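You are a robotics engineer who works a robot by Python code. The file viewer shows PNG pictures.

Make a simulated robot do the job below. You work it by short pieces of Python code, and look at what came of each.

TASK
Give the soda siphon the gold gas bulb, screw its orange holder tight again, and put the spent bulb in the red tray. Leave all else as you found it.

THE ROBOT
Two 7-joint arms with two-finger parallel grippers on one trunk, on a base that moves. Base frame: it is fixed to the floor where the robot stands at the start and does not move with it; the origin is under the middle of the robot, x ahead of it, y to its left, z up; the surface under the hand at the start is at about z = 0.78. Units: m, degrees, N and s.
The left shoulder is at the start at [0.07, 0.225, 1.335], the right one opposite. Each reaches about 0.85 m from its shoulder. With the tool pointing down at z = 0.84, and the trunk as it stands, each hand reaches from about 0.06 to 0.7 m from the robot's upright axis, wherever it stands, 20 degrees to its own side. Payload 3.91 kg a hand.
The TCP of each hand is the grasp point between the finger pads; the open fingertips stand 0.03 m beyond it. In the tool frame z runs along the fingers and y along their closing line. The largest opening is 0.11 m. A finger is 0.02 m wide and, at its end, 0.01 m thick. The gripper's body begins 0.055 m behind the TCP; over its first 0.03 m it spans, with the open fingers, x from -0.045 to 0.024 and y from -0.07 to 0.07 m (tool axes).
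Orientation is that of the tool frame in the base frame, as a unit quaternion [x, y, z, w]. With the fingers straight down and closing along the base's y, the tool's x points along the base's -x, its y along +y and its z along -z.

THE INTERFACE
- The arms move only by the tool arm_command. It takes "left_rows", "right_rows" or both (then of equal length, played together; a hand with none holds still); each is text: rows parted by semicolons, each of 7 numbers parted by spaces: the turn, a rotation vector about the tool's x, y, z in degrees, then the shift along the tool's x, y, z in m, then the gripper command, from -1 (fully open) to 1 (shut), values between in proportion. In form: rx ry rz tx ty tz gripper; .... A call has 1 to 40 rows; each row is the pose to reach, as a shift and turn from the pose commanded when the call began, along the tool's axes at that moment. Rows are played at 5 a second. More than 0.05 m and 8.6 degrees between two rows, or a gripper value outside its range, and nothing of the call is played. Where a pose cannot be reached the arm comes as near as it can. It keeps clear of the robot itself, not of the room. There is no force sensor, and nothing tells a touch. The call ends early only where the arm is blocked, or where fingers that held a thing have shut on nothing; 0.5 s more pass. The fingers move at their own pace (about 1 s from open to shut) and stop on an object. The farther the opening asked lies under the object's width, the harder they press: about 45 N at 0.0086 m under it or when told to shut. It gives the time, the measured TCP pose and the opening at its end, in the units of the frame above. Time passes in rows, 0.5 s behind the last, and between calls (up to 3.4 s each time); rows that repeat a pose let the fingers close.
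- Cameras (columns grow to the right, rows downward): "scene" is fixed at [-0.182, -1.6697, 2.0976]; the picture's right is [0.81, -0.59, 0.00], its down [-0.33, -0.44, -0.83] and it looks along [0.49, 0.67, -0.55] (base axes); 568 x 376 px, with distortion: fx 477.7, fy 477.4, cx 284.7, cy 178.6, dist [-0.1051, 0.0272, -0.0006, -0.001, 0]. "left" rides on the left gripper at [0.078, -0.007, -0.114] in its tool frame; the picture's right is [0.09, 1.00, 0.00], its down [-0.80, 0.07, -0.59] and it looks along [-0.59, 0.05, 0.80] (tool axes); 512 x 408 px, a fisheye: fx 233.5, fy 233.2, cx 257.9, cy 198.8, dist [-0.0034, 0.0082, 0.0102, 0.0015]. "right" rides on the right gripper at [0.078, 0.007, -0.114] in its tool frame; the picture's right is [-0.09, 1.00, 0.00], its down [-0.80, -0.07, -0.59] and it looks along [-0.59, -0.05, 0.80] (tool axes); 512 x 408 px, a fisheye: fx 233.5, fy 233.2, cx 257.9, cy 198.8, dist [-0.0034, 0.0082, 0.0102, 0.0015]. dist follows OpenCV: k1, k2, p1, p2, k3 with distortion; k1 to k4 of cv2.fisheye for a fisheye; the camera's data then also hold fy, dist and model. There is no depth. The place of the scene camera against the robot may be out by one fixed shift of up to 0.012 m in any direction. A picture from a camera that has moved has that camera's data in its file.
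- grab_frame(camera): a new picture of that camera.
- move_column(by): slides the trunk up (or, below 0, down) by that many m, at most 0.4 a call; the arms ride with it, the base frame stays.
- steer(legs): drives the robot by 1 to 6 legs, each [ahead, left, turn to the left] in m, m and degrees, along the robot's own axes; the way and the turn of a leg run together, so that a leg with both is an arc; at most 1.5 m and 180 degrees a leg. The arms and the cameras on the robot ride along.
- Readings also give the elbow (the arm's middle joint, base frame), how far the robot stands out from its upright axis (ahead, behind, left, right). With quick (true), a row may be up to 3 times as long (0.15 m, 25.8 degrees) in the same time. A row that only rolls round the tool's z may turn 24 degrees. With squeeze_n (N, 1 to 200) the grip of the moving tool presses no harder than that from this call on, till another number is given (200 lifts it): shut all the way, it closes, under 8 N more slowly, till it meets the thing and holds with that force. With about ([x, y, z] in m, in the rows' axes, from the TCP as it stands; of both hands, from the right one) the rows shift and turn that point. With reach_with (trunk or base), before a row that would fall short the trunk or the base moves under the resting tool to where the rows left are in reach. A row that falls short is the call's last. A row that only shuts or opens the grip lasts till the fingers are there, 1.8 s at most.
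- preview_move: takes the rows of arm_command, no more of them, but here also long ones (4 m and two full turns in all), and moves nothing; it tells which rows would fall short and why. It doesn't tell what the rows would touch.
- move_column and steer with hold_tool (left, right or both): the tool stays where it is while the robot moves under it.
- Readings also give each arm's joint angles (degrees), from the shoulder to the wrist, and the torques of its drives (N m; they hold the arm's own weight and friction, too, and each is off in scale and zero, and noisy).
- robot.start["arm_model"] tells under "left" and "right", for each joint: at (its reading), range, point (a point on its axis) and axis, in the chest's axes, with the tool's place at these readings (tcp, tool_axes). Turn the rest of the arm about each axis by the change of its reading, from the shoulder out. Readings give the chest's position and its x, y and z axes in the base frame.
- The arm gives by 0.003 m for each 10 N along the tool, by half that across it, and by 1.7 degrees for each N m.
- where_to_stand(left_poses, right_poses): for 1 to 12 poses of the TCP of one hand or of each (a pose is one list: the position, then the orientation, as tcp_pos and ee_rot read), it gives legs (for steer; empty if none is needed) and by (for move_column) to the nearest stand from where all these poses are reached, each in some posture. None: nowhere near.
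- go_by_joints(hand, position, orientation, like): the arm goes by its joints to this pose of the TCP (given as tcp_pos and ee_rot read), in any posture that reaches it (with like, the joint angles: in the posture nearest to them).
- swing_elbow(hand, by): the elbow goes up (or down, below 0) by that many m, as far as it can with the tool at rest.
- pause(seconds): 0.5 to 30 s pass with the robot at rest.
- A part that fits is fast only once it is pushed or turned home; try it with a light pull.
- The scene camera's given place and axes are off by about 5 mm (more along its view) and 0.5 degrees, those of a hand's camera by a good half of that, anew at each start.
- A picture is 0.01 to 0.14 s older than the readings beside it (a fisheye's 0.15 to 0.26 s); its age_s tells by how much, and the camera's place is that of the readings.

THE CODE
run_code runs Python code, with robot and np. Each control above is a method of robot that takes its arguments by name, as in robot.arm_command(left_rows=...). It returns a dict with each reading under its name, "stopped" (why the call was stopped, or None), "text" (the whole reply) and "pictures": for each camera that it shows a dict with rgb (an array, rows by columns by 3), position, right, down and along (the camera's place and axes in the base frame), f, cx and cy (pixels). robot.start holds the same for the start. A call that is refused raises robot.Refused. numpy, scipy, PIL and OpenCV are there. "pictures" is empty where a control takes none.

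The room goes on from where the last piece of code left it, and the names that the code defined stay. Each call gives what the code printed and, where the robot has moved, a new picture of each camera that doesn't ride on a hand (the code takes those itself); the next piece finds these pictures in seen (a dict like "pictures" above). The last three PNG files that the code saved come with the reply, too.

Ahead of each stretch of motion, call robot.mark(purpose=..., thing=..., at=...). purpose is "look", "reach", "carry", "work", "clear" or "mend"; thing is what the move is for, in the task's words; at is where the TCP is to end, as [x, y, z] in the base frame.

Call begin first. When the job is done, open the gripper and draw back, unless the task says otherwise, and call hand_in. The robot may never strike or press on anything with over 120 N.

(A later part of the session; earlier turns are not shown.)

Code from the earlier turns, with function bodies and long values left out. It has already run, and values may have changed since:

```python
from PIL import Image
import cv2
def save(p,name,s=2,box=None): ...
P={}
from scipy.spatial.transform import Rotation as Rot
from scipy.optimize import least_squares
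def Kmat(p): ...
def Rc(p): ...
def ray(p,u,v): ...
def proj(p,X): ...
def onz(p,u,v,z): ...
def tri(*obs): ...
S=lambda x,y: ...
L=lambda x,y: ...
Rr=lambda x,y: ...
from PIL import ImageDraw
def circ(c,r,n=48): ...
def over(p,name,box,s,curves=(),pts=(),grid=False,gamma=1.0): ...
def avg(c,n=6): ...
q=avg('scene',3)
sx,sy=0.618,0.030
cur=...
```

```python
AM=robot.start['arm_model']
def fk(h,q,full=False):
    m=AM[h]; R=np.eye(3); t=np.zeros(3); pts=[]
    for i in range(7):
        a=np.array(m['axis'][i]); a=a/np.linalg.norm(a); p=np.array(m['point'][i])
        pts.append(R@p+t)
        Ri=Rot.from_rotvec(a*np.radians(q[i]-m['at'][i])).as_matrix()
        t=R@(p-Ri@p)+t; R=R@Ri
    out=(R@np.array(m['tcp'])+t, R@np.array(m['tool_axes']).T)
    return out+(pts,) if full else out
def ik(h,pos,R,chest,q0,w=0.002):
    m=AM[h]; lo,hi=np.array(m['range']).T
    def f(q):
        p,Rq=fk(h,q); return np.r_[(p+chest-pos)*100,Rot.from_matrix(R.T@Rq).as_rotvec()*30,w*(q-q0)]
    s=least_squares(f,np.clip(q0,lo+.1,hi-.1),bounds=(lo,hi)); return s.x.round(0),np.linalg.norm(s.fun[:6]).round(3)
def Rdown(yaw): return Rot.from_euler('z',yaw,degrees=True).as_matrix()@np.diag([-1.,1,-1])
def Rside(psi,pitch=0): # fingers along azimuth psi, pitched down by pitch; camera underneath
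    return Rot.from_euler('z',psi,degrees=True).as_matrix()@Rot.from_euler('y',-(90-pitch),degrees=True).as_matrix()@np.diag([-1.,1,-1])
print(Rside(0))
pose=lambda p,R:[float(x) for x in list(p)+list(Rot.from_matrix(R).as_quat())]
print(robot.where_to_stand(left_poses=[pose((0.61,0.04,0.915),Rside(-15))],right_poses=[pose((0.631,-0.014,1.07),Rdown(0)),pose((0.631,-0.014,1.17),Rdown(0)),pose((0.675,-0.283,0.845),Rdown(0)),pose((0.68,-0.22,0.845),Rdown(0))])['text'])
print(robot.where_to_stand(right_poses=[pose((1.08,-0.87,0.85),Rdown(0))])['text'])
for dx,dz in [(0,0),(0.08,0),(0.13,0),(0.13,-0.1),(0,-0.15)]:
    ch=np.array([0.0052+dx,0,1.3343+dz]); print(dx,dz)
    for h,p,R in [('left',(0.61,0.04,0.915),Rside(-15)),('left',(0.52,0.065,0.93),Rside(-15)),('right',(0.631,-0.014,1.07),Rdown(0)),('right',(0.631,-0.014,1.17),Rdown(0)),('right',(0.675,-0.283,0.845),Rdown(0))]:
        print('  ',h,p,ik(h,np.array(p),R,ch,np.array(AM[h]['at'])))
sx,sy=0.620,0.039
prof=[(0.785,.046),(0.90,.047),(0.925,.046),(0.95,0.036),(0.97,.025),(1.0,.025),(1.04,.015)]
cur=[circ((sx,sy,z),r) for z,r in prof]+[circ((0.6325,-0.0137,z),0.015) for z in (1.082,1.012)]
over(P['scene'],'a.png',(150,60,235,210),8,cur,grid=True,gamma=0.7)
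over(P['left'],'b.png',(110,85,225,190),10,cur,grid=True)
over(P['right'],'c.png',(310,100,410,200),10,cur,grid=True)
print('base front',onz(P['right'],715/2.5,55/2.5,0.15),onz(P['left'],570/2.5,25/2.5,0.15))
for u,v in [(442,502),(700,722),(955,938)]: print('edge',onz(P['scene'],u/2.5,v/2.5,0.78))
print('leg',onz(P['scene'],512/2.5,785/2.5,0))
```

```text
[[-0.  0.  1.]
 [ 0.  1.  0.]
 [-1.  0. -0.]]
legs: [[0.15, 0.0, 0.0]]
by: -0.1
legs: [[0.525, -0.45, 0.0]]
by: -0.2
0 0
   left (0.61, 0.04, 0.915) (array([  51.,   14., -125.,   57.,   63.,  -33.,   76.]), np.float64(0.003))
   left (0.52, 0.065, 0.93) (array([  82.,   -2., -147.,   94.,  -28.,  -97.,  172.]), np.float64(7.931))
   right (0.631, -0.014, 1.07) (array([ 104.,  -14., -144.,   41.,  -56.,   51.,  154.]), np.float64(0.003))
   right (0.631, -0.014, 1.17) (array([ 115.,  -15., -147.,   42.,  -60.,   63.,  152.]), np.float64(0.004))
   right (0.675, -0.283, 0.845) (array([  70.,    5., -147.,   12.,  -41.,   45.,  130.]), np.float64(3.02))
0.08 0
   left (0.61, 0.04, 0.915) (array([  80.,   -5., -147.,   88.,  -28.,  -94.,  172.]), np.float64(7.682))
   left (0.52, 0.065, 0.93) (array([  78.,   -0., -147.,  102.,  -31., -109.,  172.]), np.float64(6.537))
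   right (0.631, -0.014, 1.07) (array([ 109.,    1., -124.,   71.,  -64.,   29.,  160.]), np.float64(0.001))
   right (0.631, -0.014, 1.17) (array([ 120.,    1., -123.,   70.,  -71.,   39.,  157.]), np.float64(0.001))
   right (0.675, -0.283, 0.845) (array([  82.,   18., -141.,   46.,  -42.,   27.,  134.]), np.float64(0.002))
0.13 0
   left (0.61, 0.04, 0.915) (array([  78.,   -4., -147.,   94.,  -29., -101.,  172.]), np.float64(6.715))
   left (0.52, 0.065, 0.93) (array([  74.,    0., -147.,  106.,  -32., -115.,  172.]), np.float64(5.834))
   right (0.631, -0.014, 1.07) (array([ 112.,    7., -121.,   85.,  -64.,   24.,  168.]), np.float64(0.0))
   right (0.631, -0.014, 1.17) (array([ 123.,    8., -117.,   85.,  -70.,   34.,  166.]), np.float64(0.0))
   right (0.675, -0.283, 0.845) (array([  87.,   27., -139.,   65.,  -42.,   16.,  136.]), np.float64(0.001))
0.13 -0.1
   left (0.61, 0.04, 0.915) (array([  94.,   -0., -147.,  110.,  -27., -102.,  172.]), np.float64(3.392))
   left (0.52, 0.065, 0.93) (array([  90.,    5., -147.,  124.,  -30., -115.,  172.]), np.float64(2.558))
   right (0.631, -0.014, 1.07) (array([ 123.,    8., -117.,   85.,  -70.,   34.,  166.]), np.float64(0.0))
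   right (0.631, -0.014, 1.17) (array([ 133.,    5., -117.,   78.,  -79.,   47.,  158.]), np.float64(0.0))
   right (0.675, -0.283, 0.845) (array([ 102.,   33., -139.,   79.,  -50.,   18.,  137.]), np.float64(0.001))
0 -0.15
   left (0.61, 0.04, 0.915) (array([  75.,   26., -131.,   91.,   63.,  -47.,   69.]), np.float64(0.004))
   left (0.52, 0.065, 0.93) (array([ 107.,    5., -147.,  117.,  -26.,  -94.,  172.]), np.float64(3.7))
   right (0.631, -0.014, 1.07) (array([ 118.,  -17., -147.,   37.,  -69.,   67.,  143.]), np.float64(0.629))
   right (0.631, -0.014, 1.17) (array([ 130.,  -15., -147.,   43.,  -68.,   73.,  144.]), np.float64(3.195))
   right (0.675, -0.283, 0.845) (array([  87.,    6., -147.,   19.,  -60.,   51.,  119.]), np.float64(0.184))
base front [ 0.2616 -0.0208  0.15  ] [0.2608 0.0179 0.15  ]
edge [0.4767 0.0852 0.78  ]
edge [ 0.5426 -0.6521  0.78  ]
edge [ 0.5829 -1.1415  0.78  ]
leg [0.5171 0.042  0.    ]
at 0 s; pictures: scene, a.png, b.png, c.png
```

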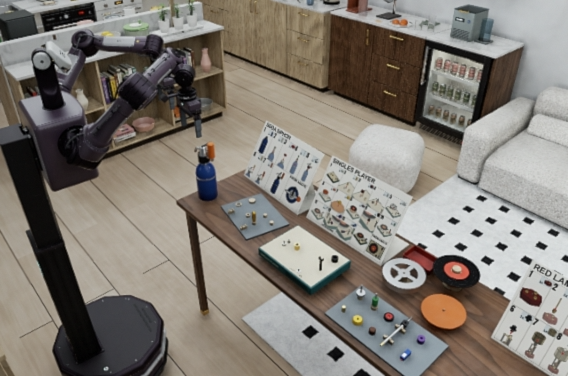

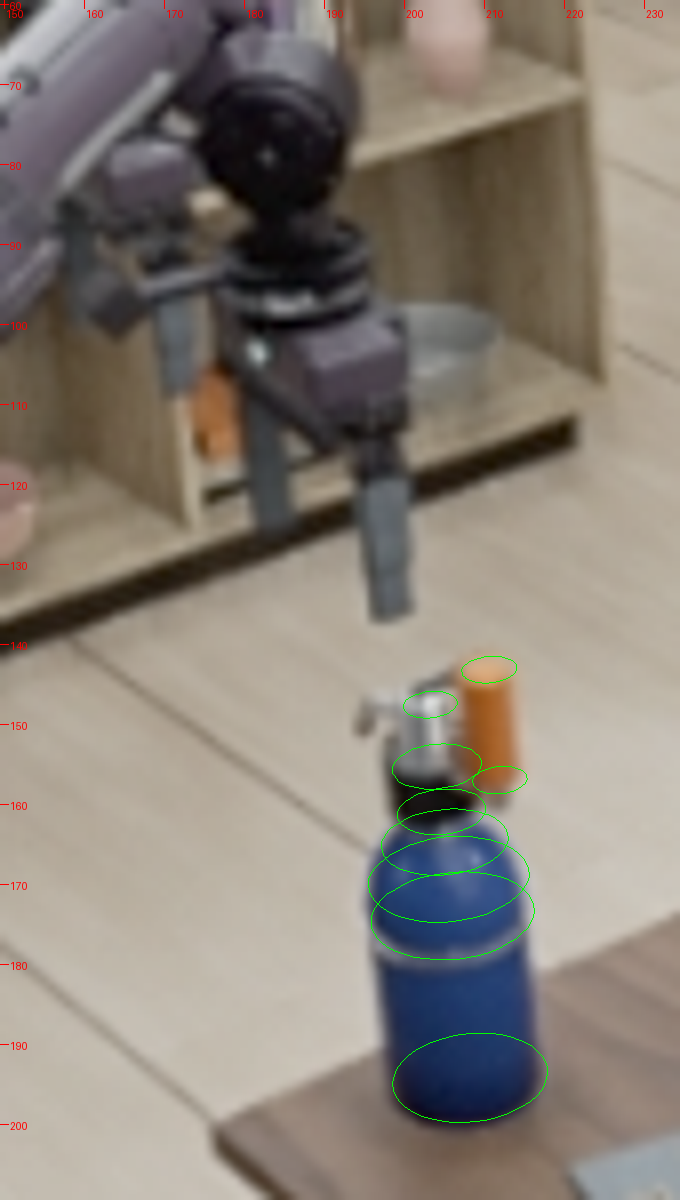

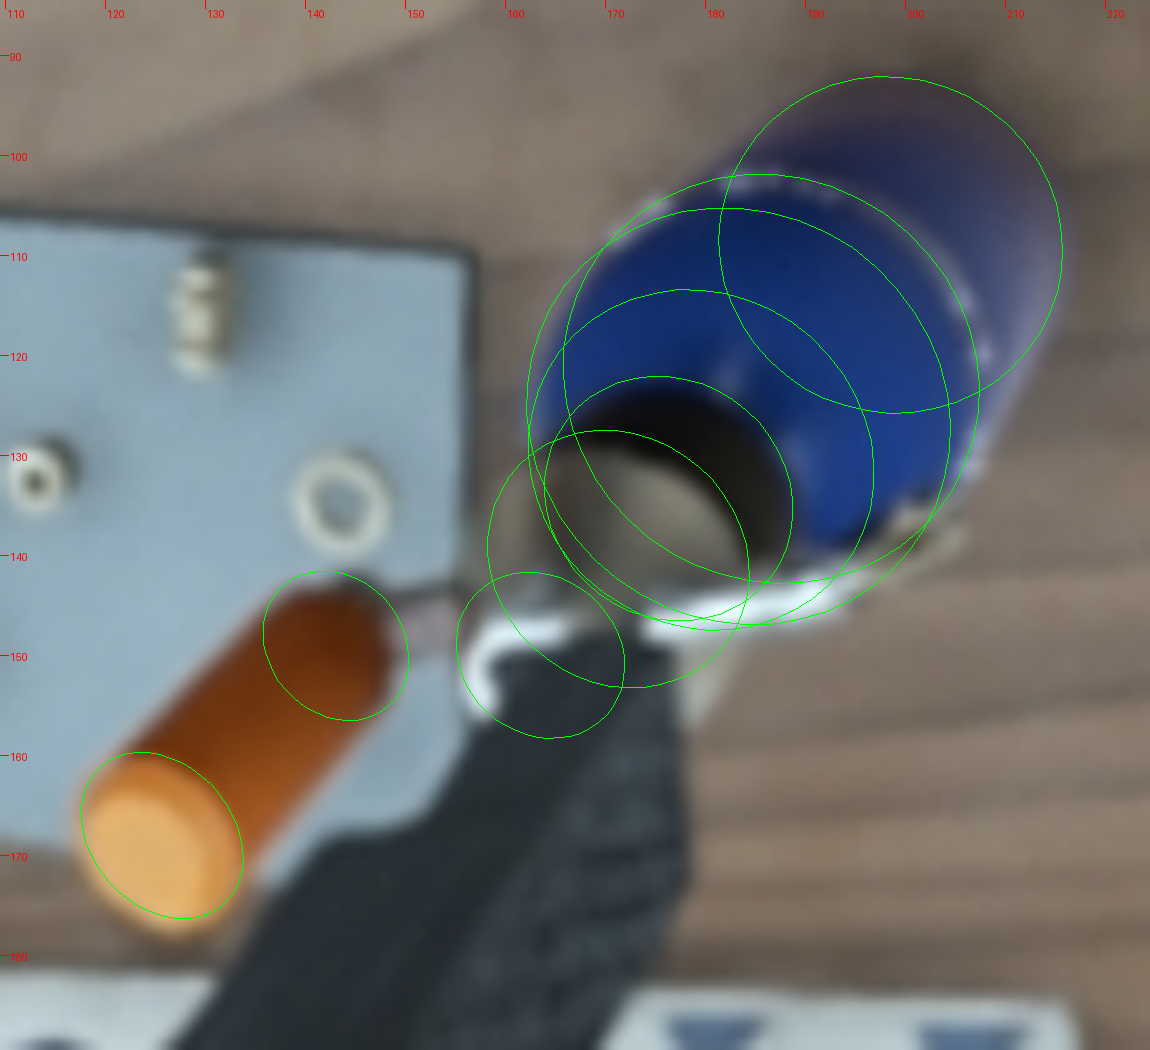

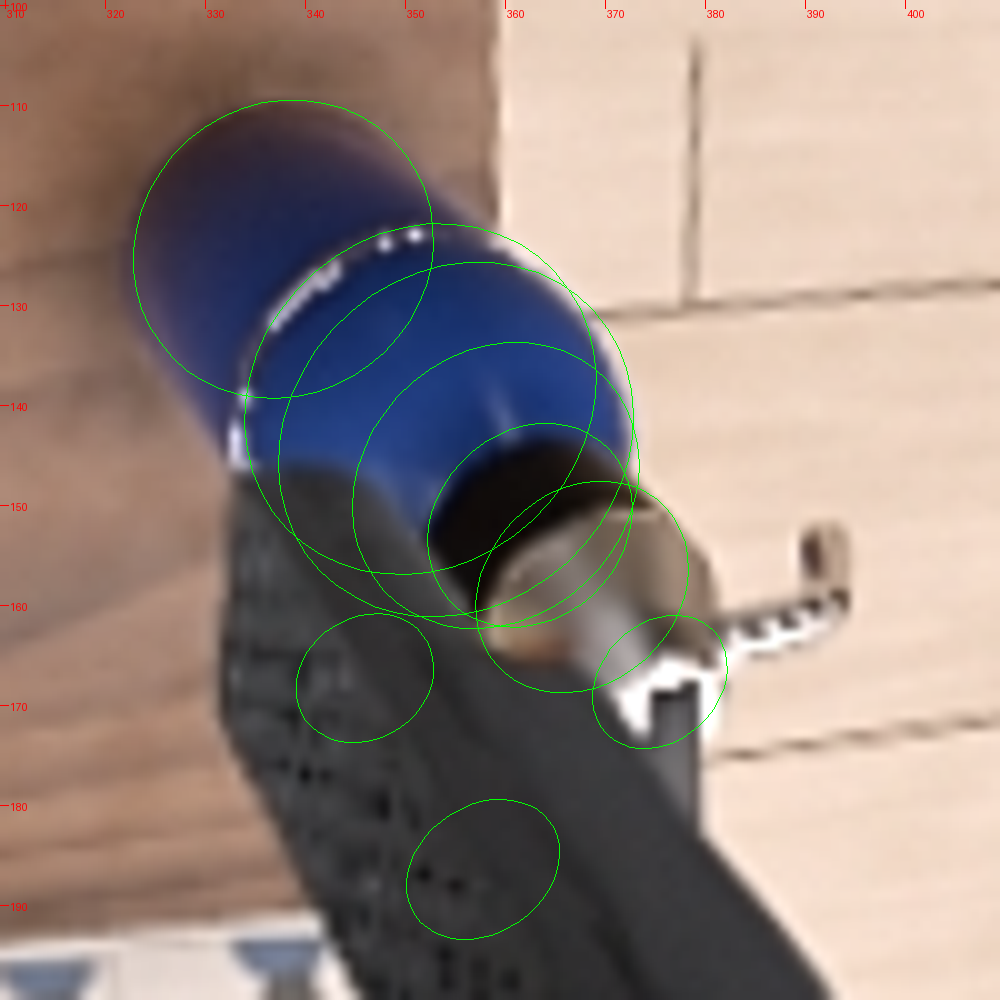

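```python
rng=np.random.default_rng(0)
def ikbest(h,pos,R,chest,n=12):
    m=AM[h]; lo,hi=np.array(m['range']).T; mid=(lo+hi)/2; hw=(hi-lo)/2; out={}
    def f(q):
        p,Rq=fk(h,q); return np.r_[(p+chest-pos)*100,Rot.from_matrix(R.T@Rq).as_rotvec()*30,0.3*((q-mid)/hw)**3]
    for _ in range(n):
        s=least_squares(f,rng.uniform(lo,hi),bounds=(lo,hi),max_nfev=60,x_scale=30)
        if np.linalg.norm(s.fun[:6])<0.1: out[tuple((s.x/25).round())]=(s.x.round(0),(fk(h,s.x,True)[2][3]+chest).round(2))
    return list(out.values())
flip=np.diag([-1.,-1,1])
ch=np.array([0.0052+0.12,0,1.3343-0.1])
for psi in (-15,-35):
  for nm,F in (('under',np.eye(3)),('up',flip)):
    R=Rside(psi)@F
    for back in (0.01,0.10):
        print(psi,nm,back)
        for s in ikbest('left',np.array((0.62,0.039,0.915))-back*R[:,2],R,ch,6): print('    ',s)
```

```text
-15 under 0.01
     (array([ -4.,  25., -52., 107.,  39.,  -4.,  13.]), array([0.19, 0.34, 0.96]))
-15 under 0.1
     (array([-16.,  33., -55., 117.,  46.,   3.,   9.]), array([0.13, 0.37, 0.98]))
-15 up 0.01
     (array([  16.,   33.,  -77.,  104.,   58.,  -13., -156.]), array([0.27, 0.37, 0.99]))
-15 up 0.1
     (array([  -3.,   38.,  -71.,  116.,   59.,   -2., -165.]), array([0.19, 0.4 , 0.99]))
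     (array([ 169.,  144.,  118.,  117.,   52.,    1., -168.]), array([0.15, 0.39, 0.98]))
-35 under 0.01
     (array([  3.,  40., -51., 108.,  20.,   3.,  29.]), array([0.22, 0.4 , 1.  ]))
     (array([ -2.,  36., -43., 108.,  14.,   4.,  25.]), array([0.19, 0.39, 0.98]))
     (array([ -4.,  34., -41., 108.,  11.,   4.,  24.]), array([0.19, 0.38, 0.98]))
-35 under 0.1
     (array([ -1.,  57., -62., 117.,  36.,   7.,  33.]), array([0.2 , 0.47, 1.05]))
-35 up 0.01
     (array([  29.,   47.,  -86.,  106.,   42.,   -3., -137.]), array([0.3 , 0.43, 1.05]))
-35 up 0.1
     (array([-31., -13.,  14., 116., -53.,   2., 172.]), array([0.05, 0.16, 0.97]))
     (array([  14.,   59.,  -80.,  117.,   45.,    5., -143.]), array([0.23, 0.47, 1.07]))
at 0 s; pictures: none, as the robot has not moved
```

```python
ch0=np.array([0.0052,0,1.3343])
RL=Rside(-15)
q0=np.array(AM['left']['at'])
tgt=np.array([0.40,0.07,1.01])
q1,e=ik('left',tgt,RL,ch0,np.array([-16,33,-55,117,46,3,9.]),0.01); print(q1,e)
for s in np.linspace(0,1,11):
    p,R,pts=fk('left',q0+(q1-q0)*s,True); print(round(s,1),p+ch0,R[:,2].round(2),(pts[3]+ch0).round(2))
from scipy.spatial.transform import Slerp
ST={}
def upd(r):
    for k,v in r.items():
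        if k not in('pictures',): ST[k]=v
upd(robot.start)
def meas(h): return np.array(ST[h+'_tcp_pos']),Rot.from_quat(ST[h+'_ee_rot']).as_matrix()
CMD={h:meas(h) for h in('left','right')}; GR={'left':-1.,'right':-1.}
G=lambda w: float(np.clip(1-2*w/0.11,-1,1))
def rows(h,traj):
    p0,R0=CMD[h]
    return '; '.join(' '.join(['%.3f'%x for x in Rot.from_matrix(R0.T@R).as_rotvec(degrees=True)]+['%.5f'%x for x in R0.T@(p-p0)]+['%.4f'%g]) for p,R,g in traj)
def line(h,p1,R1,g1,n):
    p0,R0=CMD[h]; sl=Slerp([0,1],Rot.from_matrix([R0,R1]))
    return [(p0+(np.array(p1)-p0)*s,sl(s).as_matrix(),GR[h]+(g1-GR[h])*s) for s in np.linspace(0,1,n+1)[1:]]
r=robot.preview_move(left_rows=rows('left',line('left',tgt,RL,-1,14))); print(r['text'],r.keys())
```

```text
[-17.  34. -55. 117.  46.   4.  10.] 0.001
0.0 [0.5344 0.1858 1.2604] [ 0.01  0.   -1.  ] [0.28 0.34 1.52]
0.1 [0.5265 0.1093 1.1622] [-0.08 -0.18 -0.98] [0.32 0.34 1.46]
0.2 [0.4905 0.0278 1.0886] [-0.18 -0.4  -0.9 ] [0.34 0.34 1.39]
0.3 [ 0.4417 -0.0495  1.0488] [-0.26 -0.63 -0.73] [0.34 0.35 1.32]
0.4 [ 0.3976 -0.1126  1.0419] [-0.28 -0.82 -0.5 ] [0.33 0.35 1.25]
0.5 [ 0.3719 -0.1532  1.0573] [-0.19 -0.95 -0.23] [0.3  0.36 1.19]
0.6 [ 0.3695 -0.1652  1.0785] [ 0.   -1.    0.02] [0.26 0.36 1.14]
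0.7 [ 0.3852 -0.1461  1.0895] [ 0.27 -0.95  0.18] [0.2  0.36 1.1 ]
0.8 [ 0.4057 -0.0972  1.0804] [ 0.57 -0.79  0.22] [0.14 0.37 1.08]
0.9 [ 0.4144 -0.0232  1.0504] [ 0.82 -0.56  0.15] [0.07 0.37 1.07]
1.0 [0.3978 0.0683 1.0082] [ 0.96 -0.27 -0.  ] [0.01 0.38 1.08]
left hand would fall short: row 10 (row 10: joint 3 at its end (1 is at the shoulder); short by 0.011 m and 3.0 degrees; another posture of the arm reaches the last pose; with reach_with the robot looks for a place from which the rows are in reach) dict_keys(['stopped', 'text', 'left hand would fall short', 'pictures'])
at 0 s; pictures: scene
```

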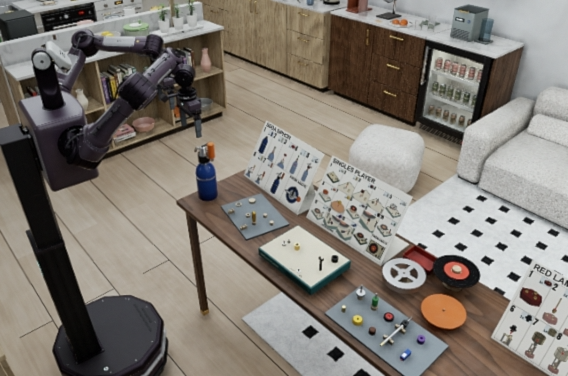

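```python
D=np.diag([-1.,1,-1])
def Rzyz(psi,tilt,phi): return Rot.from_euler('ZYZ',[psi,-tilt,phi],degrees=True).as_matrix()@D
def timed(fn,vmax=0.04,amax=8.0,ramp=2.5,nmin=3,n=None):
    """fn(s)->(p,R,g), s in 0..1; rows with even pace and soft ends"""
    ss=np.linspace(0,1,201); X=[fn(s) for s in ss]
    c=np.r_[0,np.cumsum([max(np.linalg.norm(b[0]-a[0])/vmax,np.degrees(Rot.from_matrix(a[1].T@b[1]).magnitude())/amax,1e-6) for a,b in zip(X,X[1:])])]
    def prof(n):
        k=np.arange(n)+.5; return np.minimum(1,np.minimum(k,n-k)/ramp)
    if n is None:
        n=nmin
        while prof(n).sum()<c[-1]: n+=1
    v=prof(n); return [fn(s) for s in np.interp(np.cumsum(v)/v.sum()*c[-1],c,ss)]
pL0,RL0=CMD['left']
E0=Rot.from_matrix(D.T@RL0).as_rotvec()
def mkL(psi0,psi1,tgt,pw=1):
    def fn(s):
        psi=psi0+(psi1-psi0)*s**2
        return (pL0+(tgt-pL0)*s, Rzyz(psi,90*s**pw,-psi0+(-180+psi0)*s)@Rot.from_rotvec(E0*(1-s)).as_matrix(),-1.)
    return fn
for tgt in [(0.40,0.07,1.015),(0.39,0.07,0.915)]:
  for psi0 in(-15,-40,-60):
    t=timed(mkL(psi0,-15,np.array(tgt))); print(tgt,psi0,len(t),robot.preview_move(left_rows=rows('left',t))['text'])
print('rug',onz(P['scene'],608/2.5,797/2.5,0),onz(P['scene'],760/2.5,938/2.5,0),'leg2',onz(P['right'],140/2.5,358/2.5,0))
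```

```text
(0.4, 0.07, 1.015) -15 30 left hand would fall short: row 27 (row 27: the arm would meet the robot's body; short by 0.009 m and 305.0 degrees; another posture of the arm reaches the last pose; with reach_with the robot looks for a place from which the rows are in reach)
(0.4, 0.07, 1.015) -40 31 left hand would fall short: row 28 (row 28: the arm would meet the robot's body; short by 0.008 m and 300.0 degrees; another posture of the arm reaches the last pose; with reach_with the robot looks for a place from which the rows are in reach)
(0.4, 0.07, 1.015) -60 33 left hand would fall short: row 29 (row 29: the arm would meet the robot's body; short by 0.008 m and 301.0 degrees; another posture of the arm reaches the last pose; with reach_with the robot looks for a place from which the rows are in reach)
(0.39, 0.07, 0.915) -15 30 left hand would fall short: row 27 (row 27: the arm would meet the robot's body; short by 0.011 m and 276.0 degrees; another posture of the arm reaches the last pose; with reach_with the robot looks for a place from which the rows are in reach)
(0.39, 0.07, 0.915) -40 31 left hand would fall short: row 28 (row 28: the arm would meet the robot's body; short by 0.01 m and 269.0 degrees; another posture of the arm reaches the last pose; with reach_with the robot looks for a place from which the rows are in reach)
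(0.39, 0.07, 0.915) -60 33 left hand would fall short: row 29 (row 29: the arm would meet the robot's body; short by 0.009 m and 262.0 degrees; another posture of the arm reaches the last pose; with reach_with the robot looks for a place from which the rows are in reach)
rug [ 0.674  -0.1132  0.    ] [ 0.7254 -0.595   0.    ] leg2 [ 0.7219 -1.8829  0.    ]
at 0 s; pictures: scene
```

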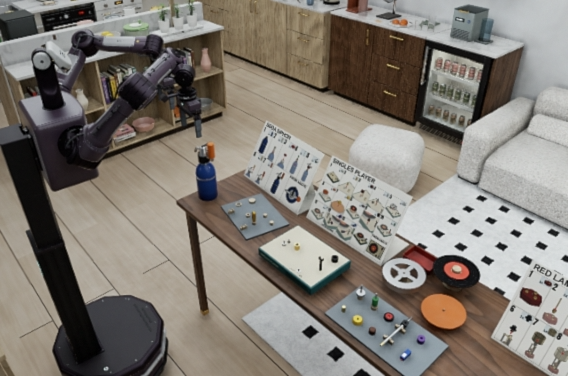

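```python
def trace(h,t,chest,q,w=0.01,every=3):
    q=np.array(q,float)
    for i,(p,R,g) in enumerate(t):
        q,e=ik(h,p,R,chest,q,w)
        if i%every==0 or i==len(t)-1: print(i+1,q,e,(fk(h,q,True)[2][3]+chest).round(2))
    return q
trace('left',timed(mkL(-40,-15,np.array((0.40,0.07,1.015)))),ch0,q0)
def mkL(psi0,psi1,tgt,phi1=-180,tilt=90):
    def fn(s):
        psi=psi0+(psi1-psi0)*s**2
        return (pL0+(tgt-pL0)*s, Rzyz(psi,tilt*s,-psi0+(phi1+psi0)*s)@Rot.from_rotvec(E0*(1-s)).as_matrix(),-1.)
    return fn
for psi0,psi1,phi1 in[(-40,-15,180),(-40,-15,0),(-40,-25,-180),(-40,-35,-180),(-40,-25,180)]:
    t=timed(mkL(psi0,psi1,np.array((0.41,0.08,1.0)),phi1)); print(psi0,psi1,phi1,len(t),robot.preview_move(left_rows=rows('left',t))['text'])
```

```text
1 [ 132.   25. -124.   81.  -83.   39.  136.] 0.001 [0.28 0.34 1.51]
4 [ 132.   35. -121.   95.  -73.   31.  127.] 0.003 [0.27 0.38 1.5 ]
7 [ 132.   44. -121.  108.  -63.   21.  113.] 0.003 [0.24 0.42 1.48]
10 [ 132.   51. -124.  119.  -53.    9.   95.] 0.003 [0.23 0.45 1.46]
13 [ 131.   57. -129.  128.  -43.   -5.   72.] 0.004 [0.21 0.47 1.44]
16 [ 126.   61. -136.  135.  -29.  -22.   43.] 0.007 [0.21 0.48 1.42]
19 [ 118.   63. -144.  138.   -4.  -37.    3.] 0.017 [0.21 0.49 1.39]
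22 [  96.   57. -147.  137.   39.  -44.  -53.] 0.028 [0.24 0.47 1.34]
25 [  74.   44. -145.  129.   79.  -41. -103.] 0.017 [0.28 0.43 1.26]
28 [  43.   43. -121.  120.   84.  -25. -140.] 0.015 [0.22 0.42 1.16]
31 [  29.   40. -109.  113.   84.  -15. -157.] 0.002 [0.18 0.4  1.12]
-40 -15 180 25 left hand would fall short: row 6, 7, 8, 9, 10, 11, 12, 13, 14, 15, 16, 17, 18, 19, 20, 21, 22, 23, 24, 25 (row 6: joint 5, 7 at its end (1 is at the shoulder); short by 0.015 m and 8.0 degrees; another posture of the arm reaches the last pose; with reach_with the robot looks for a place from which the rows are in reach)
-40 -15 0 15 every row is in reach
-40 -25 -180 32 left hand would fall short: row 27, 28, 29, 30, 31, 32 (row 27: the arm would meet the robot's body; short by 0.008 m and 279.0 degrees; another posture of the arm reaches the last pose; with reach_with the robot looks for a place from which the rows are in reach)
-40 -35 -180 32 left hand would fall short: row 26 (row 26: the arm would meet the robot's body; short by 0.008 m and 277.0 degrees; another posture of the arm reaches the last pose; with reach_with the robot looks for a place from which the rows are in reach)
-40 -25 180 25 left hand would fall short: row 6, 7, 8, 9, 10, 11, 12, 13, 14, 15, 16, 17, 18, 19, 20, 21, 22, 23, 24, 25 (row 6: joint 5, 7 at its end (1 is at the shoulder); short by 0.013 m and 7.0 degrees; another posture of the arm reaches the last pose; with reach_with the robot looks for a place from which the rows are in reach)
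at 0 s; pictures: scene
```

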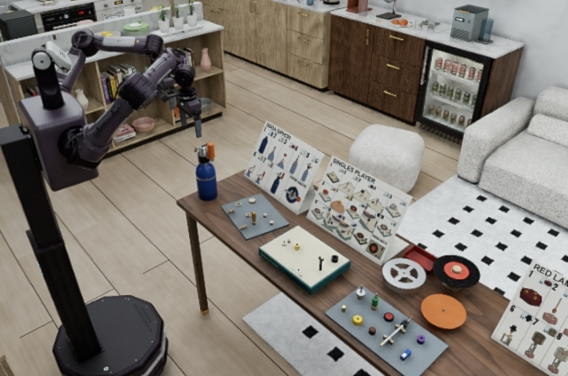

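```python
def rows(h,traj):
    p0,R0=CMD[h]; out=[]; prev=np.zeros(3)
    for p,R,g in traj:
        v=Rot.from_matrix(R0.T@R).as_rotvec(degrees=True); a=np.linalg.norm(v)
        if a>1e-6: v=min([v/a*(a+360*k) for k in(-1,0,1)],key=lambda c:np.linalg.norm(c-prev))
        prev=v
        out.append(' '.join(['%.3f'%x for x in v]+['%.5f'%x for x in R0.T@(p-p0)]+['%.4f'%g]))
    return '; '.join(out)
for psi0,psi1,tg in[(-40,-15,(0.40,0.07,1.015)),(-15,-15,(0.40,0.07,1.015)),(-40,-15,(0.39,0.07,0.92)),(-15,-15,(0.39,0.07,0.92)),(-40,-20,(0.40,0.08,1.015))]:
    t=timed(mkL(psi0,psi1,np.array(tg))); p,R,g=t[-1]
    t+=[(p+R[:,2]*d,R,g) for d in(0.03,0.06,0.09)]
    print(psi0,psi1,tg,len(t),robot.preview_move(left_rows=rows('left',t))['text'])
```

```text
-40 -15 (0.4, 0.07, 1.015) 34 every row is in reach
-15 -15 (0.4, 0.07, 1.015) 33 every row is in reach
-40 -15 (0.39, 0.07, 0.92) 34 every row is in reach
-15 -15 (0.39, 0.07, 0.92) 33 every row is in reach
-40 -20 (0.4, 0.08, 1.015) 35 every row is in reach
at 0 s; pictures: scene
```

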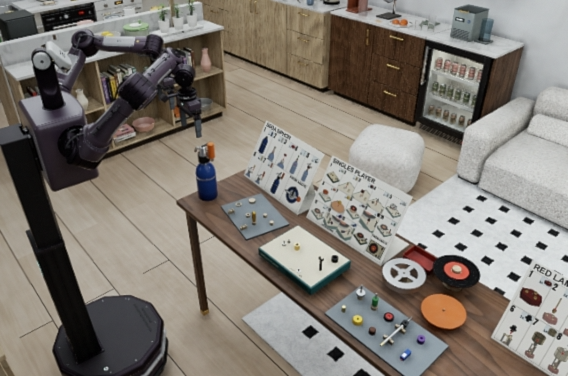

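```python
robot.mark(purpose='reach',thing='soda siphon',at=[0.61,0.04,0.915])
r=robot.steer(legs=[[0.12,0,0]]); upd(r); print(r['stopped'])
r=robot.move_column(by=-0.1); upd(r); print(r['text'])
CMD={h:meas(h) for h in('left','right')}
LOG=[]
def snap(c,tag=''):
    p=robot.grab_frame(camera=c)['pictures'][c]; p=dict(p); p['cam']=c; p['tag']=tag
    if c!='scene': p['tcp']=meas(c); p['open']=ST[c+'_opening']
    LOG.append(p); return p
L1=snap('left'); R1=snap('right')
over(L1,'a.png',(0,0,512,260),2.6,cur,grid=True); over(R1,'b.png',(0,0,512,260),2.6,cur,grid=True)
```

```text
None
time: 3.8
left_tcp_pos: [0.6598, 0.1849, 1.1575]
left_ee_rot: [0.001, 1.0, 0.001, -0.001]
left_opening: 0.1101
left_joint angles: [133.0, 25.1, -124.0, 81.9, -83.9, 39.3, 137.1]
left_joint torques: [15.31, -0.5, 6.88, -4.09, 0.08, -0.39, -0.21]
left_elbow: [0.4014, 0.3375, 1.4187]
right_tcp_pos: [0.6014, -0.1782, 1.1942]
right_ee_rot: [0.0, 1.0, 0.0, -0.001]
right_opening: 0.1097
right_joint angles: [144.1, 29.1, -124.5, 95.4, -83.8, 44.6, 144.3]
right_joint torques: [13.59, -2.2, 4.0, -4.38, -0.02, -0.01, -0.07]
right_elbow: [0.3572, -0.3558, 1.4482]
trunk travel left (down, up): [-0.73, 0.21]
robot x, y, heading: [0.1226, 0.0014, 0.0]
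stands out: [0.592, 0.265, 0.418, 0.435]
chest position: [0.1249, 0.0001, 1.2357]
chest axes: [[1.0, 0.0, -0.0039], [0.0, 1.0, 0.0], [0.0039, 0.0, 1.0]]
at 4 s; pictures: scene, a.png, b.png
```

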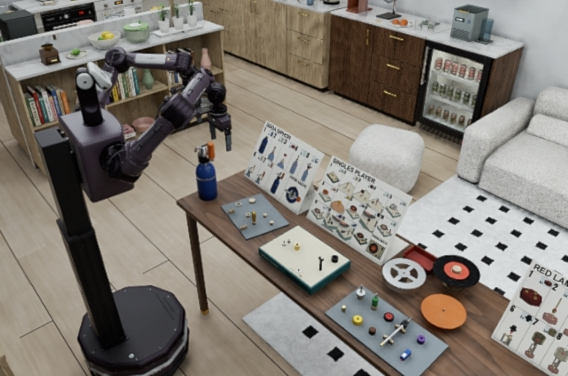

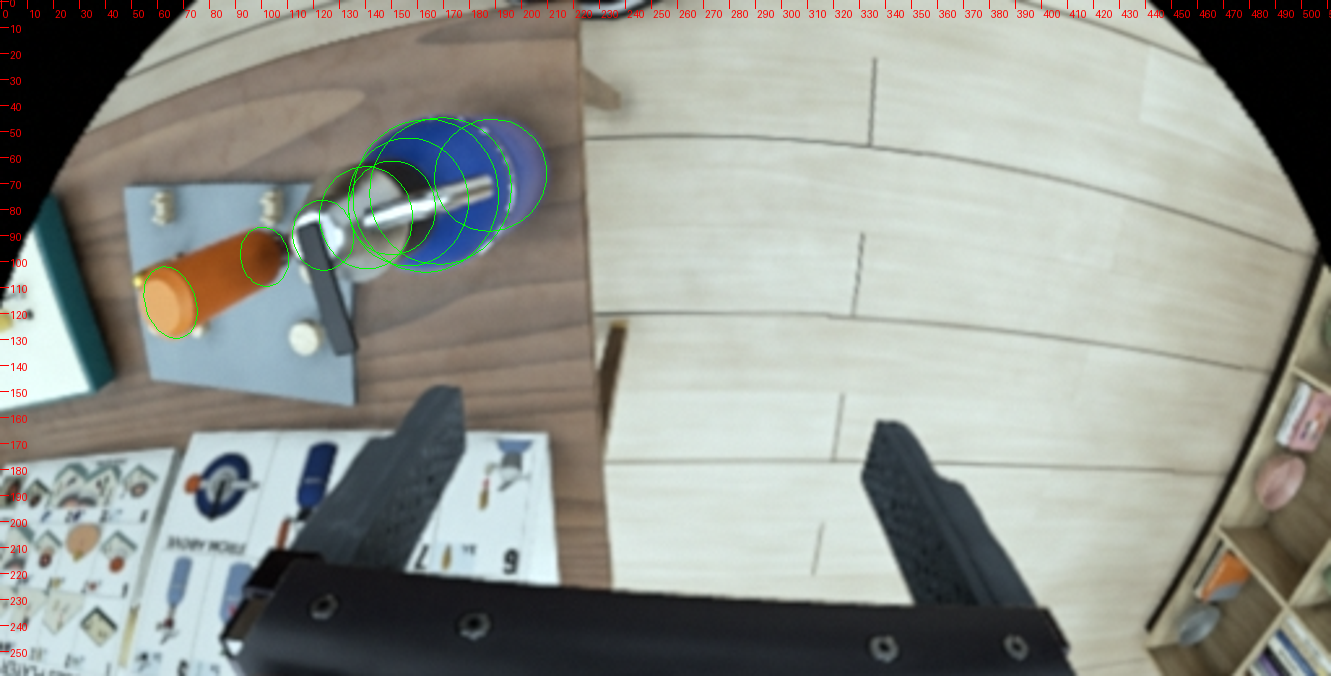

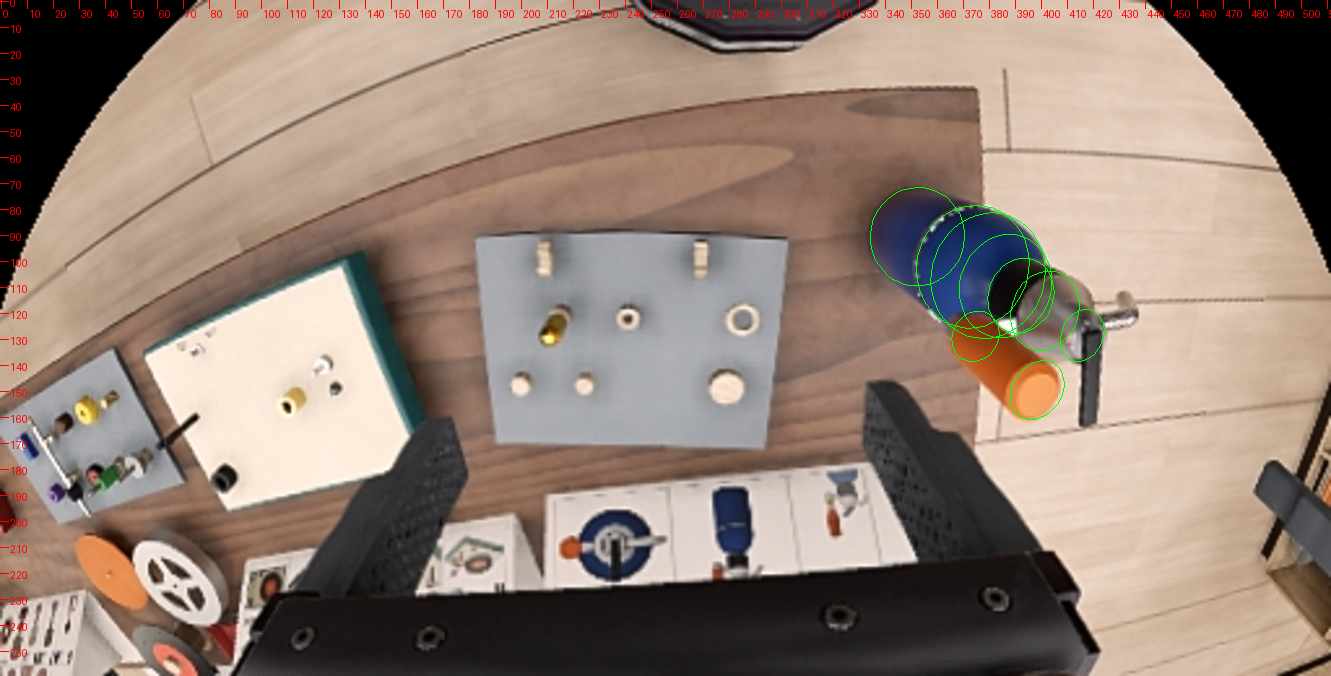

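```python
A=lambda x,y:(L1,x/2.6-.5,y/2.6-.5); B=lambda x,y:(R1,x/2.6-.5,y/2.6-.5)
print('holder top',tri(A(164,305),B(1038,394)))
print('lever root',tri(A(308,224),B(1091,330)),'lever tip',tri(A(345,351),B(1087,424)))
print('spout elbow',tri(A(428,201),B(1132,316)))
print('gold',tri(A(138,281),B(549,336),Rr(214,358)))
from scipy.interpolate import CubicSpline
def bez(Ps):
    Ps=[np.array(p,float) for p in Ps]
    def f(s):
        Q=Ps
        while len(Q)>1: Q=[a+(b-a)*s for a,b in zip(Q,Q[1:])]
        return Q[0]
    return f
def boxpts(x,y,z,n=5): return np.array([(a,b,c) for a in np.linspace(*x,3) for b in np.linspace(*y,n) for c in np.linspace(*z,n)])
def handpts(w=0.11): return np.vstack([boxpts((-.011,.011),(w/2,w/2+.018),(-.055,.03),4),boxpts((-.011,.011),(-w/2-.018,-w/2),(-.055,.03),4),boxpts((-.045,.03),(-.08,.08),(-.13,-.055),7),boxpts((.03,.105),(-.025,.025),(-.145,-.095),3),boxpts((-.05,.05),(-.05,.05),(-.24,-.13),3)])
SIP=np.vstack([circ((sx,sy,z),.047,24) for z in np.arange(.78,.94,.01)]+[circ((sx,sy,z),.027,16) for z in np.arange(.95,1.05,.01)]+[np.linspace((sx,sy,1.03),(0.604,0.098,1.03),8),np.linspace((0.604,0.098,1.0),(0.604,0.098,1.03),4),np.linspace((sx,sy,1.045),(0.675,0.05,1.06),8)]+[circ((0.632,-0.014,z),.015,12) for z in np.arange(1.0,1.09,.01)])
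from scipy.spatial import cKDTree
def clear(t,obs,w=0.11):
    T=cKDTree(obs); H=handpts(w); return np.array([T.query(p+H@R.T)[0].min() for p,R,g in t]).round(3)
pL0,RL0=CMD['left']; E0=Rot.from_matrix(D.T@RL0).as_rotvec()
PSI=-15; RLg=Rzyz(PSI,90,-180); aL=RLg[:,2]
preL=np.array([sx,sy,0.915])-0.095*aL
pb=bez([pL0,(0.53,0.19,1.10),preL-0.07*aL+(0,0,0.01),preL])
def fnL(s):
    psi0=-30; psi=psi0+(PSI-psi0)*s**2
    return (pb(s),Rzyz(psi,90*s,-psi0+(-180+psi0)*s)@Rot.from_rotvec(E0*(1-s)).as_matrix(),-1.)
tL=timed(fnL); print(len(tL),clear(tL,SIP)); print('lowest',min((p+handpts()@R.T)[:,2].min() for p,R,g in tL))
def curve(h,pts,R1=None,g1=None,gs=(0,1),rs=(0,1),**kw):
    p0,R0=CMD[h]; b=bez([p0]+list(pts)); R1=R0 if R1 is None else R1; g0=GR[h]; g1=g0 if g1 is None else g1
    sl=Slerp([0,1],Rot.from_matrix([R0,R1])); cl=lambda s,a:float(np.clip((s-a[0])/(a[1]-a[0]),0,1))
    return timed(lambda s:(b(s),sl(cl(s,rs)).as_matrix(),g0+(g1-g0)*cl(s,gs)),**kw)
tR=curve('right',[(0.63,-0.03,1.19),(0.632,-0.014,1.135)],Rdown(0),G(0.05),n=len(tL))
print(robot.preview_move(left_rows=rows('left',tL),right_rows=rows('right',tR))['text'])
trace('left',tL,np.array(ST['chest position']),ST['left_joint angles'])
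```

```text
holder top (array([ 0.6326, -0.015 ,  1.0844]), [0.0003, 0.0003])
lever root (array([0.6134, 0.0375, 1.0481]), [0.0001, 0.0001]) lever tip (array([0.6686, 0.0488, 1.0497]), [0.0003, 0.0003])
spout elbow (array([0.6103, 0.0829, 1.028 ]), [0.0002, 0.0002])
gold (array([ 0.6714, -0.2828,  0.8543]), [0.0007, 0.0012, 0.0019])
31 [0.091 0.088 0.082 0.075 0.072 0.07  0.067 0.068 0.072 0.078 0.075 0.061
 0.048 0.037 0.029 0.026 0.025 0.031 0.042 0.044 0.047 0.052 0.059 0.058
 0.055 0.052 0.049 0.046 0.042 0.039 0.038]
lowest 0.861425214053201
left hand would fall short: row 15, 16, 17, 18, 19, 20, 21, 22, 23, 24, 25, 26, 27, 28, 29 (row 15: joint 4, 5 at its end (1 is at the shoulder); short by 0.007 m and 4.0 degrees; another posture of the arm reaches the last pose; with reach_with the robot looks for a place from which the rows are in reach)
1 [ 132.   25. -124.   82.  -83.   39.  136.] 0.0 [0.4  0.34 1.42]
4 [ 135.   38. -122.  101.  -74.   30.  130.] 0.004 [0.37 0.4  1.4 ]
7 [ 138.   49. -122.  119.  -66.   18.  118.] 0.003 [0.34 0.44 1.39]
10 [ 138.   57. -125.  133.  -58.    3.  102.] 0.004 [0.32 0.47 1.36]
13 [ 134.   62. -131.  143.  -50.  -16.   80.] 0.006 [0.31 0.48 1.33]
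16 [ 12.  43. -13. 144. -84. -49.  30.] 0.687 [0.26 0.43 1.02]
19 [ -36.  -23.    4.  144.  -43.  -55. -103.] 1.145 [0.04 0.11 1.  ]
22 [ -50.  -21.   -5.  141.  -27.  -33. -140.] 0.008 [-0.01  0.12  1.04]
25 [ -51.  -18.   -7.  133.  -23.  -15. -165.] 0.004 [-0.02  0.13  1.04]
28 [ -38.   14.  -27.  124.   13.    1. -172.] 0.027 [0.02 0.29 0.99]
31 [ -18.   31.  -51.  117.   42.    4. -172.] 0.007 [0.12 0.37 0.98]
at 4 s; pictures: scene
```

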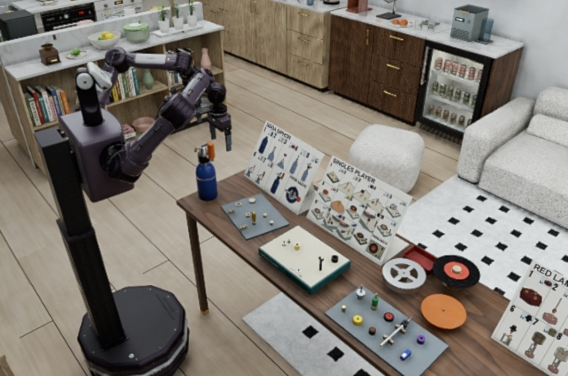

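```python
shL=np.array(ST['chest position'])+[0.064,0.225,0]
preL=np.array([sx,sy,0.915])-0.10*aL
cands=[]
for ctrl,psi0 in [([(0.60,0.23,1.0),(0.49,0.17,0.92)],-30),([(0.58,0.23,0.99),(0.48,0.15,0.915)],-20),([(0.58,0.21,1.0),(0.48,0.14,0.915)],-45),([(0.60,0.24,0.98),(0.47,0.16,0.915)],-30)]:
    pb=bez([pL0]+ctrl+[preL])
    def fnL(s):
        psi=psi0+(PSI-psi0)*s**2
        return (pb(s),Rzyz(psi,90*s,-psi0+(-180+psi0)*s)@Rot.from_rotvec(E0*(1-s)).as_matrix(),-1.)
    t=timed(fnL); cands.append(t)
    print(len(t),clear(t,SIP).min(),'lowest',round(min((p+handpts()@R.T)[:,2].min() for p,R,g in t),3),'wrist',round(min(np.linalg.norm(p-0.19*R[:,2]-shL) for p,R,g in t),3))
    tR=curve('right',[(0.63,-0.03,1.19),(0.632,-0.0145,1.135)],Rdown(0),G(0.05),n=len(t))
    print(robot.preview_move(left_rows=rows('left',t),right_rows=rows('right',tR))['text'])
```

```text
31 0.025 lowest 0.857 wrist 0.269
every row is in reach
30 0.028 lowest 0.856 wrist 0.259
every row is in reach
32 0.019 lowest 0.854 wrist 0.273
every row is in reach
31 0.032 lowest 0.854 wrist 0.267
every row is in reach
at 4 s; pictures: scene
```

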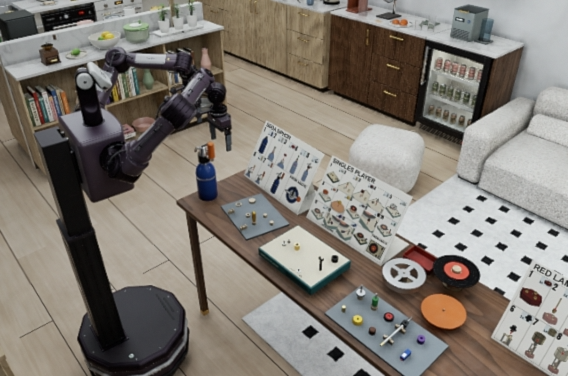

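```python
def go(left=None,right=None,verbose=True,**kw):
    a={}
    if left: a['left_rows']=rows('left',left)
    if right: a['right_rows']=rows('right',right)
    r=robot.arm_command(**a,**kw); upd(r)
    for h,t in(('left',left),('right',right)):
        if t: CMD[h]=(t[-1][0],t[-1][1]); GR[h]=t[-1][2]
    if r['stopped'] or 'short' in r['text']: print('!!',r['stopped'],r['text'])
    if verbose:
        for h,t in(('left',left),('right',right)):
            if t: stat(h)
    return r
def stat(h):
    p,R=meas(h); print(h,'t',ST['time'],p,'err mm',((p-CMD[h][0])*1000).round(1),'rot',Rot.from_matrix(CMD[h][1].T@R).as_rotvec(degrees=True).round(2),'open',ST[h+'_opening'],'\n   q',ST[h+'_joint angles'],'tq',ST[h+'_joint torques'])
tL=cands[3]; tR=curve('right',[(0.63,-0.03,1.19),(0.632,-0.0145,1.135)],Rdown(0),G(0.05),n=len(tL))
robot.mark(purpose='reach',thing='soda siphon',at=[0.61,0.04,0.915])
r=go(tL,tR); print(r['text'])
L2=snap('left'); R2=snap('right')
cur=[circ((sx,sy,z),r) for z,r in prof]+[circ((0.6326,-0.0148,z),r) for z,r in ((1.0844,.012),(1.012,.015))]
over(L2,'a.png',(80,0,440,250),3.6,cur,grid=True); over(R2,'b.png',(150,40,400,240),5,cur[-3:],grid=True)
```

```text
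left t 11.1 [0.5228 0.0654 0.9138] err mm [-0.6  0.5 -1.2] rot [-0.11 -0.16 -0.02] open 0.1101 
   q [18.4, 40.4, -96.3, 114.3, 75.9, -10.3, -159.9] tq [5.3, 2.08, 3.6, 7.47, 0.76, 0.86, -0.23]
right t 11.1 [ 0.6287 -0.0141  1.1356] err mm [-3.3  0.4  0.6] rot [ 0.    0.   -0.11] open 0.0501 
   q [132.6, 5.1, -120.6, 82.0, -70.9, 45.2, 162.9] tq [16.3, 2.08, 3.38, -4.85, -0.14, 0.16, -0.09]
time: 11.1
left_tcp_pos: [0.5228, 0.0654, 0.9138]
left_ee_rot: [0.702, -0.093, 0.7, 0.093]
left_opening: 0.1101
left_joint angles: [18.4, 40.4, -96.3, 114.3, 75.9, -10.3, -159.9]
left_joint torques: [5.3, 2.08, 3.6, 7.47, 0.76, 0.86, -0.23]
left_elbow: [0.2646, 0.4036, 1.0039]
right_tcp_pos: [0.6287, -0.0141, 1.1356]
right_ee_rot: [-0.001, 1.0, 0.0, 0.0]
right_opening: 0.0501
right_joint angles: [132.6, 5.1, -120.6, 82.0, -70.9, 45.2, 162.9]
right_joint torques: [16.3, 2.08, 3.38, -4.85, -0.14, 0.16, -0.09]
right_elbow: [0.4185, -0.2356, 1.4317]
left joints allow a turn about the tool's z of: [10.0, -360.0]
right joints allow a turn about the tool's z of: [10.0, -360.0]
trunk travel left (down, up): [-0.73, 0.21]
robot x, y, heading: [0.1226, 0.0014, 0.0]
stands out: [0.559, 0.265, 0.471, 0.306]
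chest position: [0.1233, 0.001, 1.2332]
chest axes: [[1.0, 0.0, -0.0032], [0.0, 1.0, -0.0007], [0.0032, 0.0007, 1.0]]
at 11 s; pictures: scene, a.png, b.png
```

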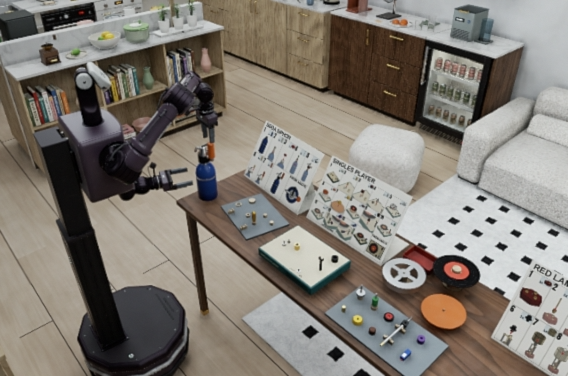

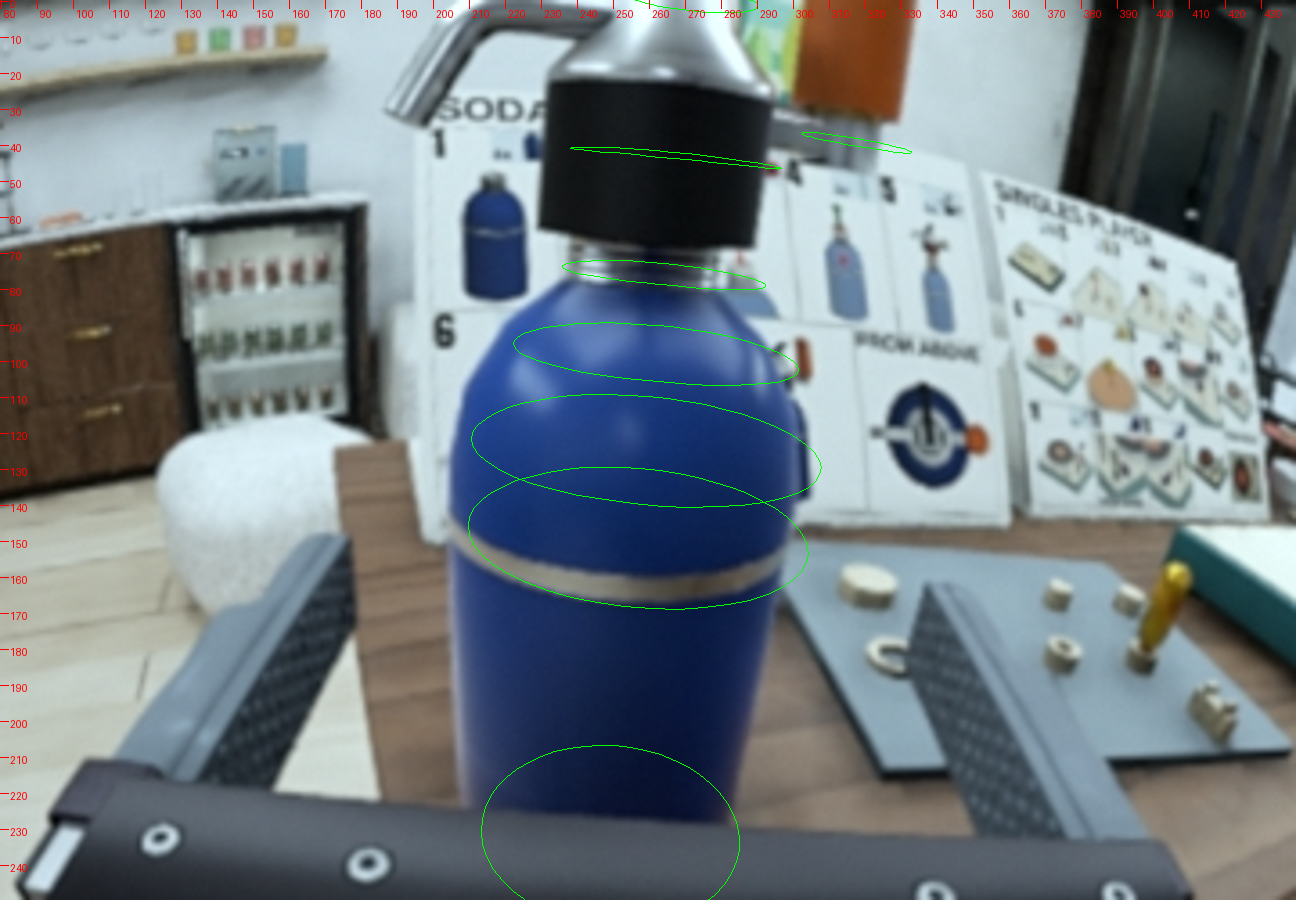

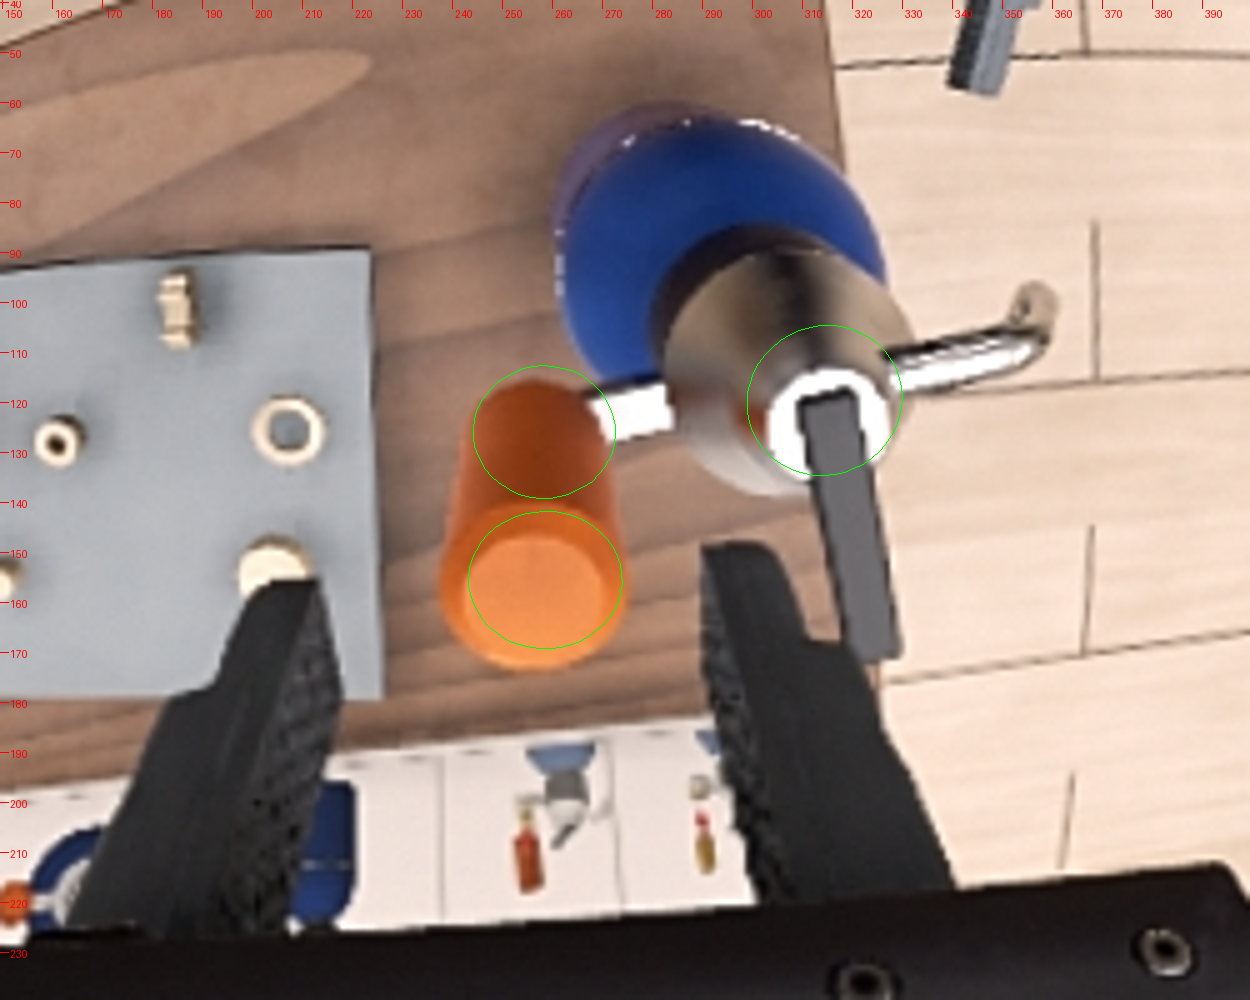

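```python
def camtool(p):
    t,R=p['tcp']; return R.T@(p['position']-t),R.T@Rc(p)
for p in (L1,L2,R1,R2): a,b=camtool(p); print(p['cam'],a,b.T.round(4).tolist())
def nomR(h):
    s=1 if h=='left' else -1
    M=np.array([[0.089*s,0.996,0],[-0.801,0.0715*s,-0.5944],[-0.5921,0.0527*s,0.8042]]).T
    return Rot.from_matrix(M).as_matrix()
HE={'left':(np.array([0.078,-0.007,-0.114]),nomR('left')),'right':(np.array([0.078,0.007,-0.114]),nomR('right'))}
def withpose(p,t,R,he=None):
    c,M=he or HE[p['cam']]; q=dict(p); q['position']=t+R@c; Q=R@M; q['right'],q['down'],q['along']=Q.T; return q
intool=lambda p,he=None: withpose(p,np.zeros(3),np.eye(3),he)
def fing(w): return [np.array([(.01,s*w/2,-.03),(.01,s*w/2,0),(.01,s*w/2,.03),(-.01,s*w/2,.03),(-.01,s*w/2,0),(-.01,s*w/2,-.03)]) for s in(-1,1)]
over(intool(R2),'a.png',(150,130,360,260),6.5,fing(0.0501),grid=True,gamma=0.55)
over(intool(R1),'b.png',(90,135,430,265),4.4,fing(0.1097),grid=True,gamma=0.55)
over(intool(L2),'c.png',(80,135,420,265),4.4,fing(0.1101),grid=True,gamma=0.8)
```

```text
left [ 0.0789 -0.0061 -0.1123] [[0.0891, 0.996, 0.0035], [-0.8004, 0.0736, -0.5951], [-0.5929, 0.0502, 0.8037]]
left [ 0.0793 -0.0072 -0.1139] [[0.0881, 0.9962, 0.0006], [-0.8002, 0.0711, -0.5956], [-0.5934, 0.052, 0.8033]]
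right [ 0.079   0.0059 -0.1146] [[-0.0891, 0.996, -0.0012], [-0.7996, -0.0723, -0.5961], [-0.5938, -0.0522, 0.8028]]
right [ 0.0762  0.0059 -0.1132] [[-0.0891, 0.996, -0.0005], [-0.7997, -0.0718, -0.5961], [-0.5937, -0.0526, 0.803]]
at 11 s; pictures: a.png, b.png, c.png
```

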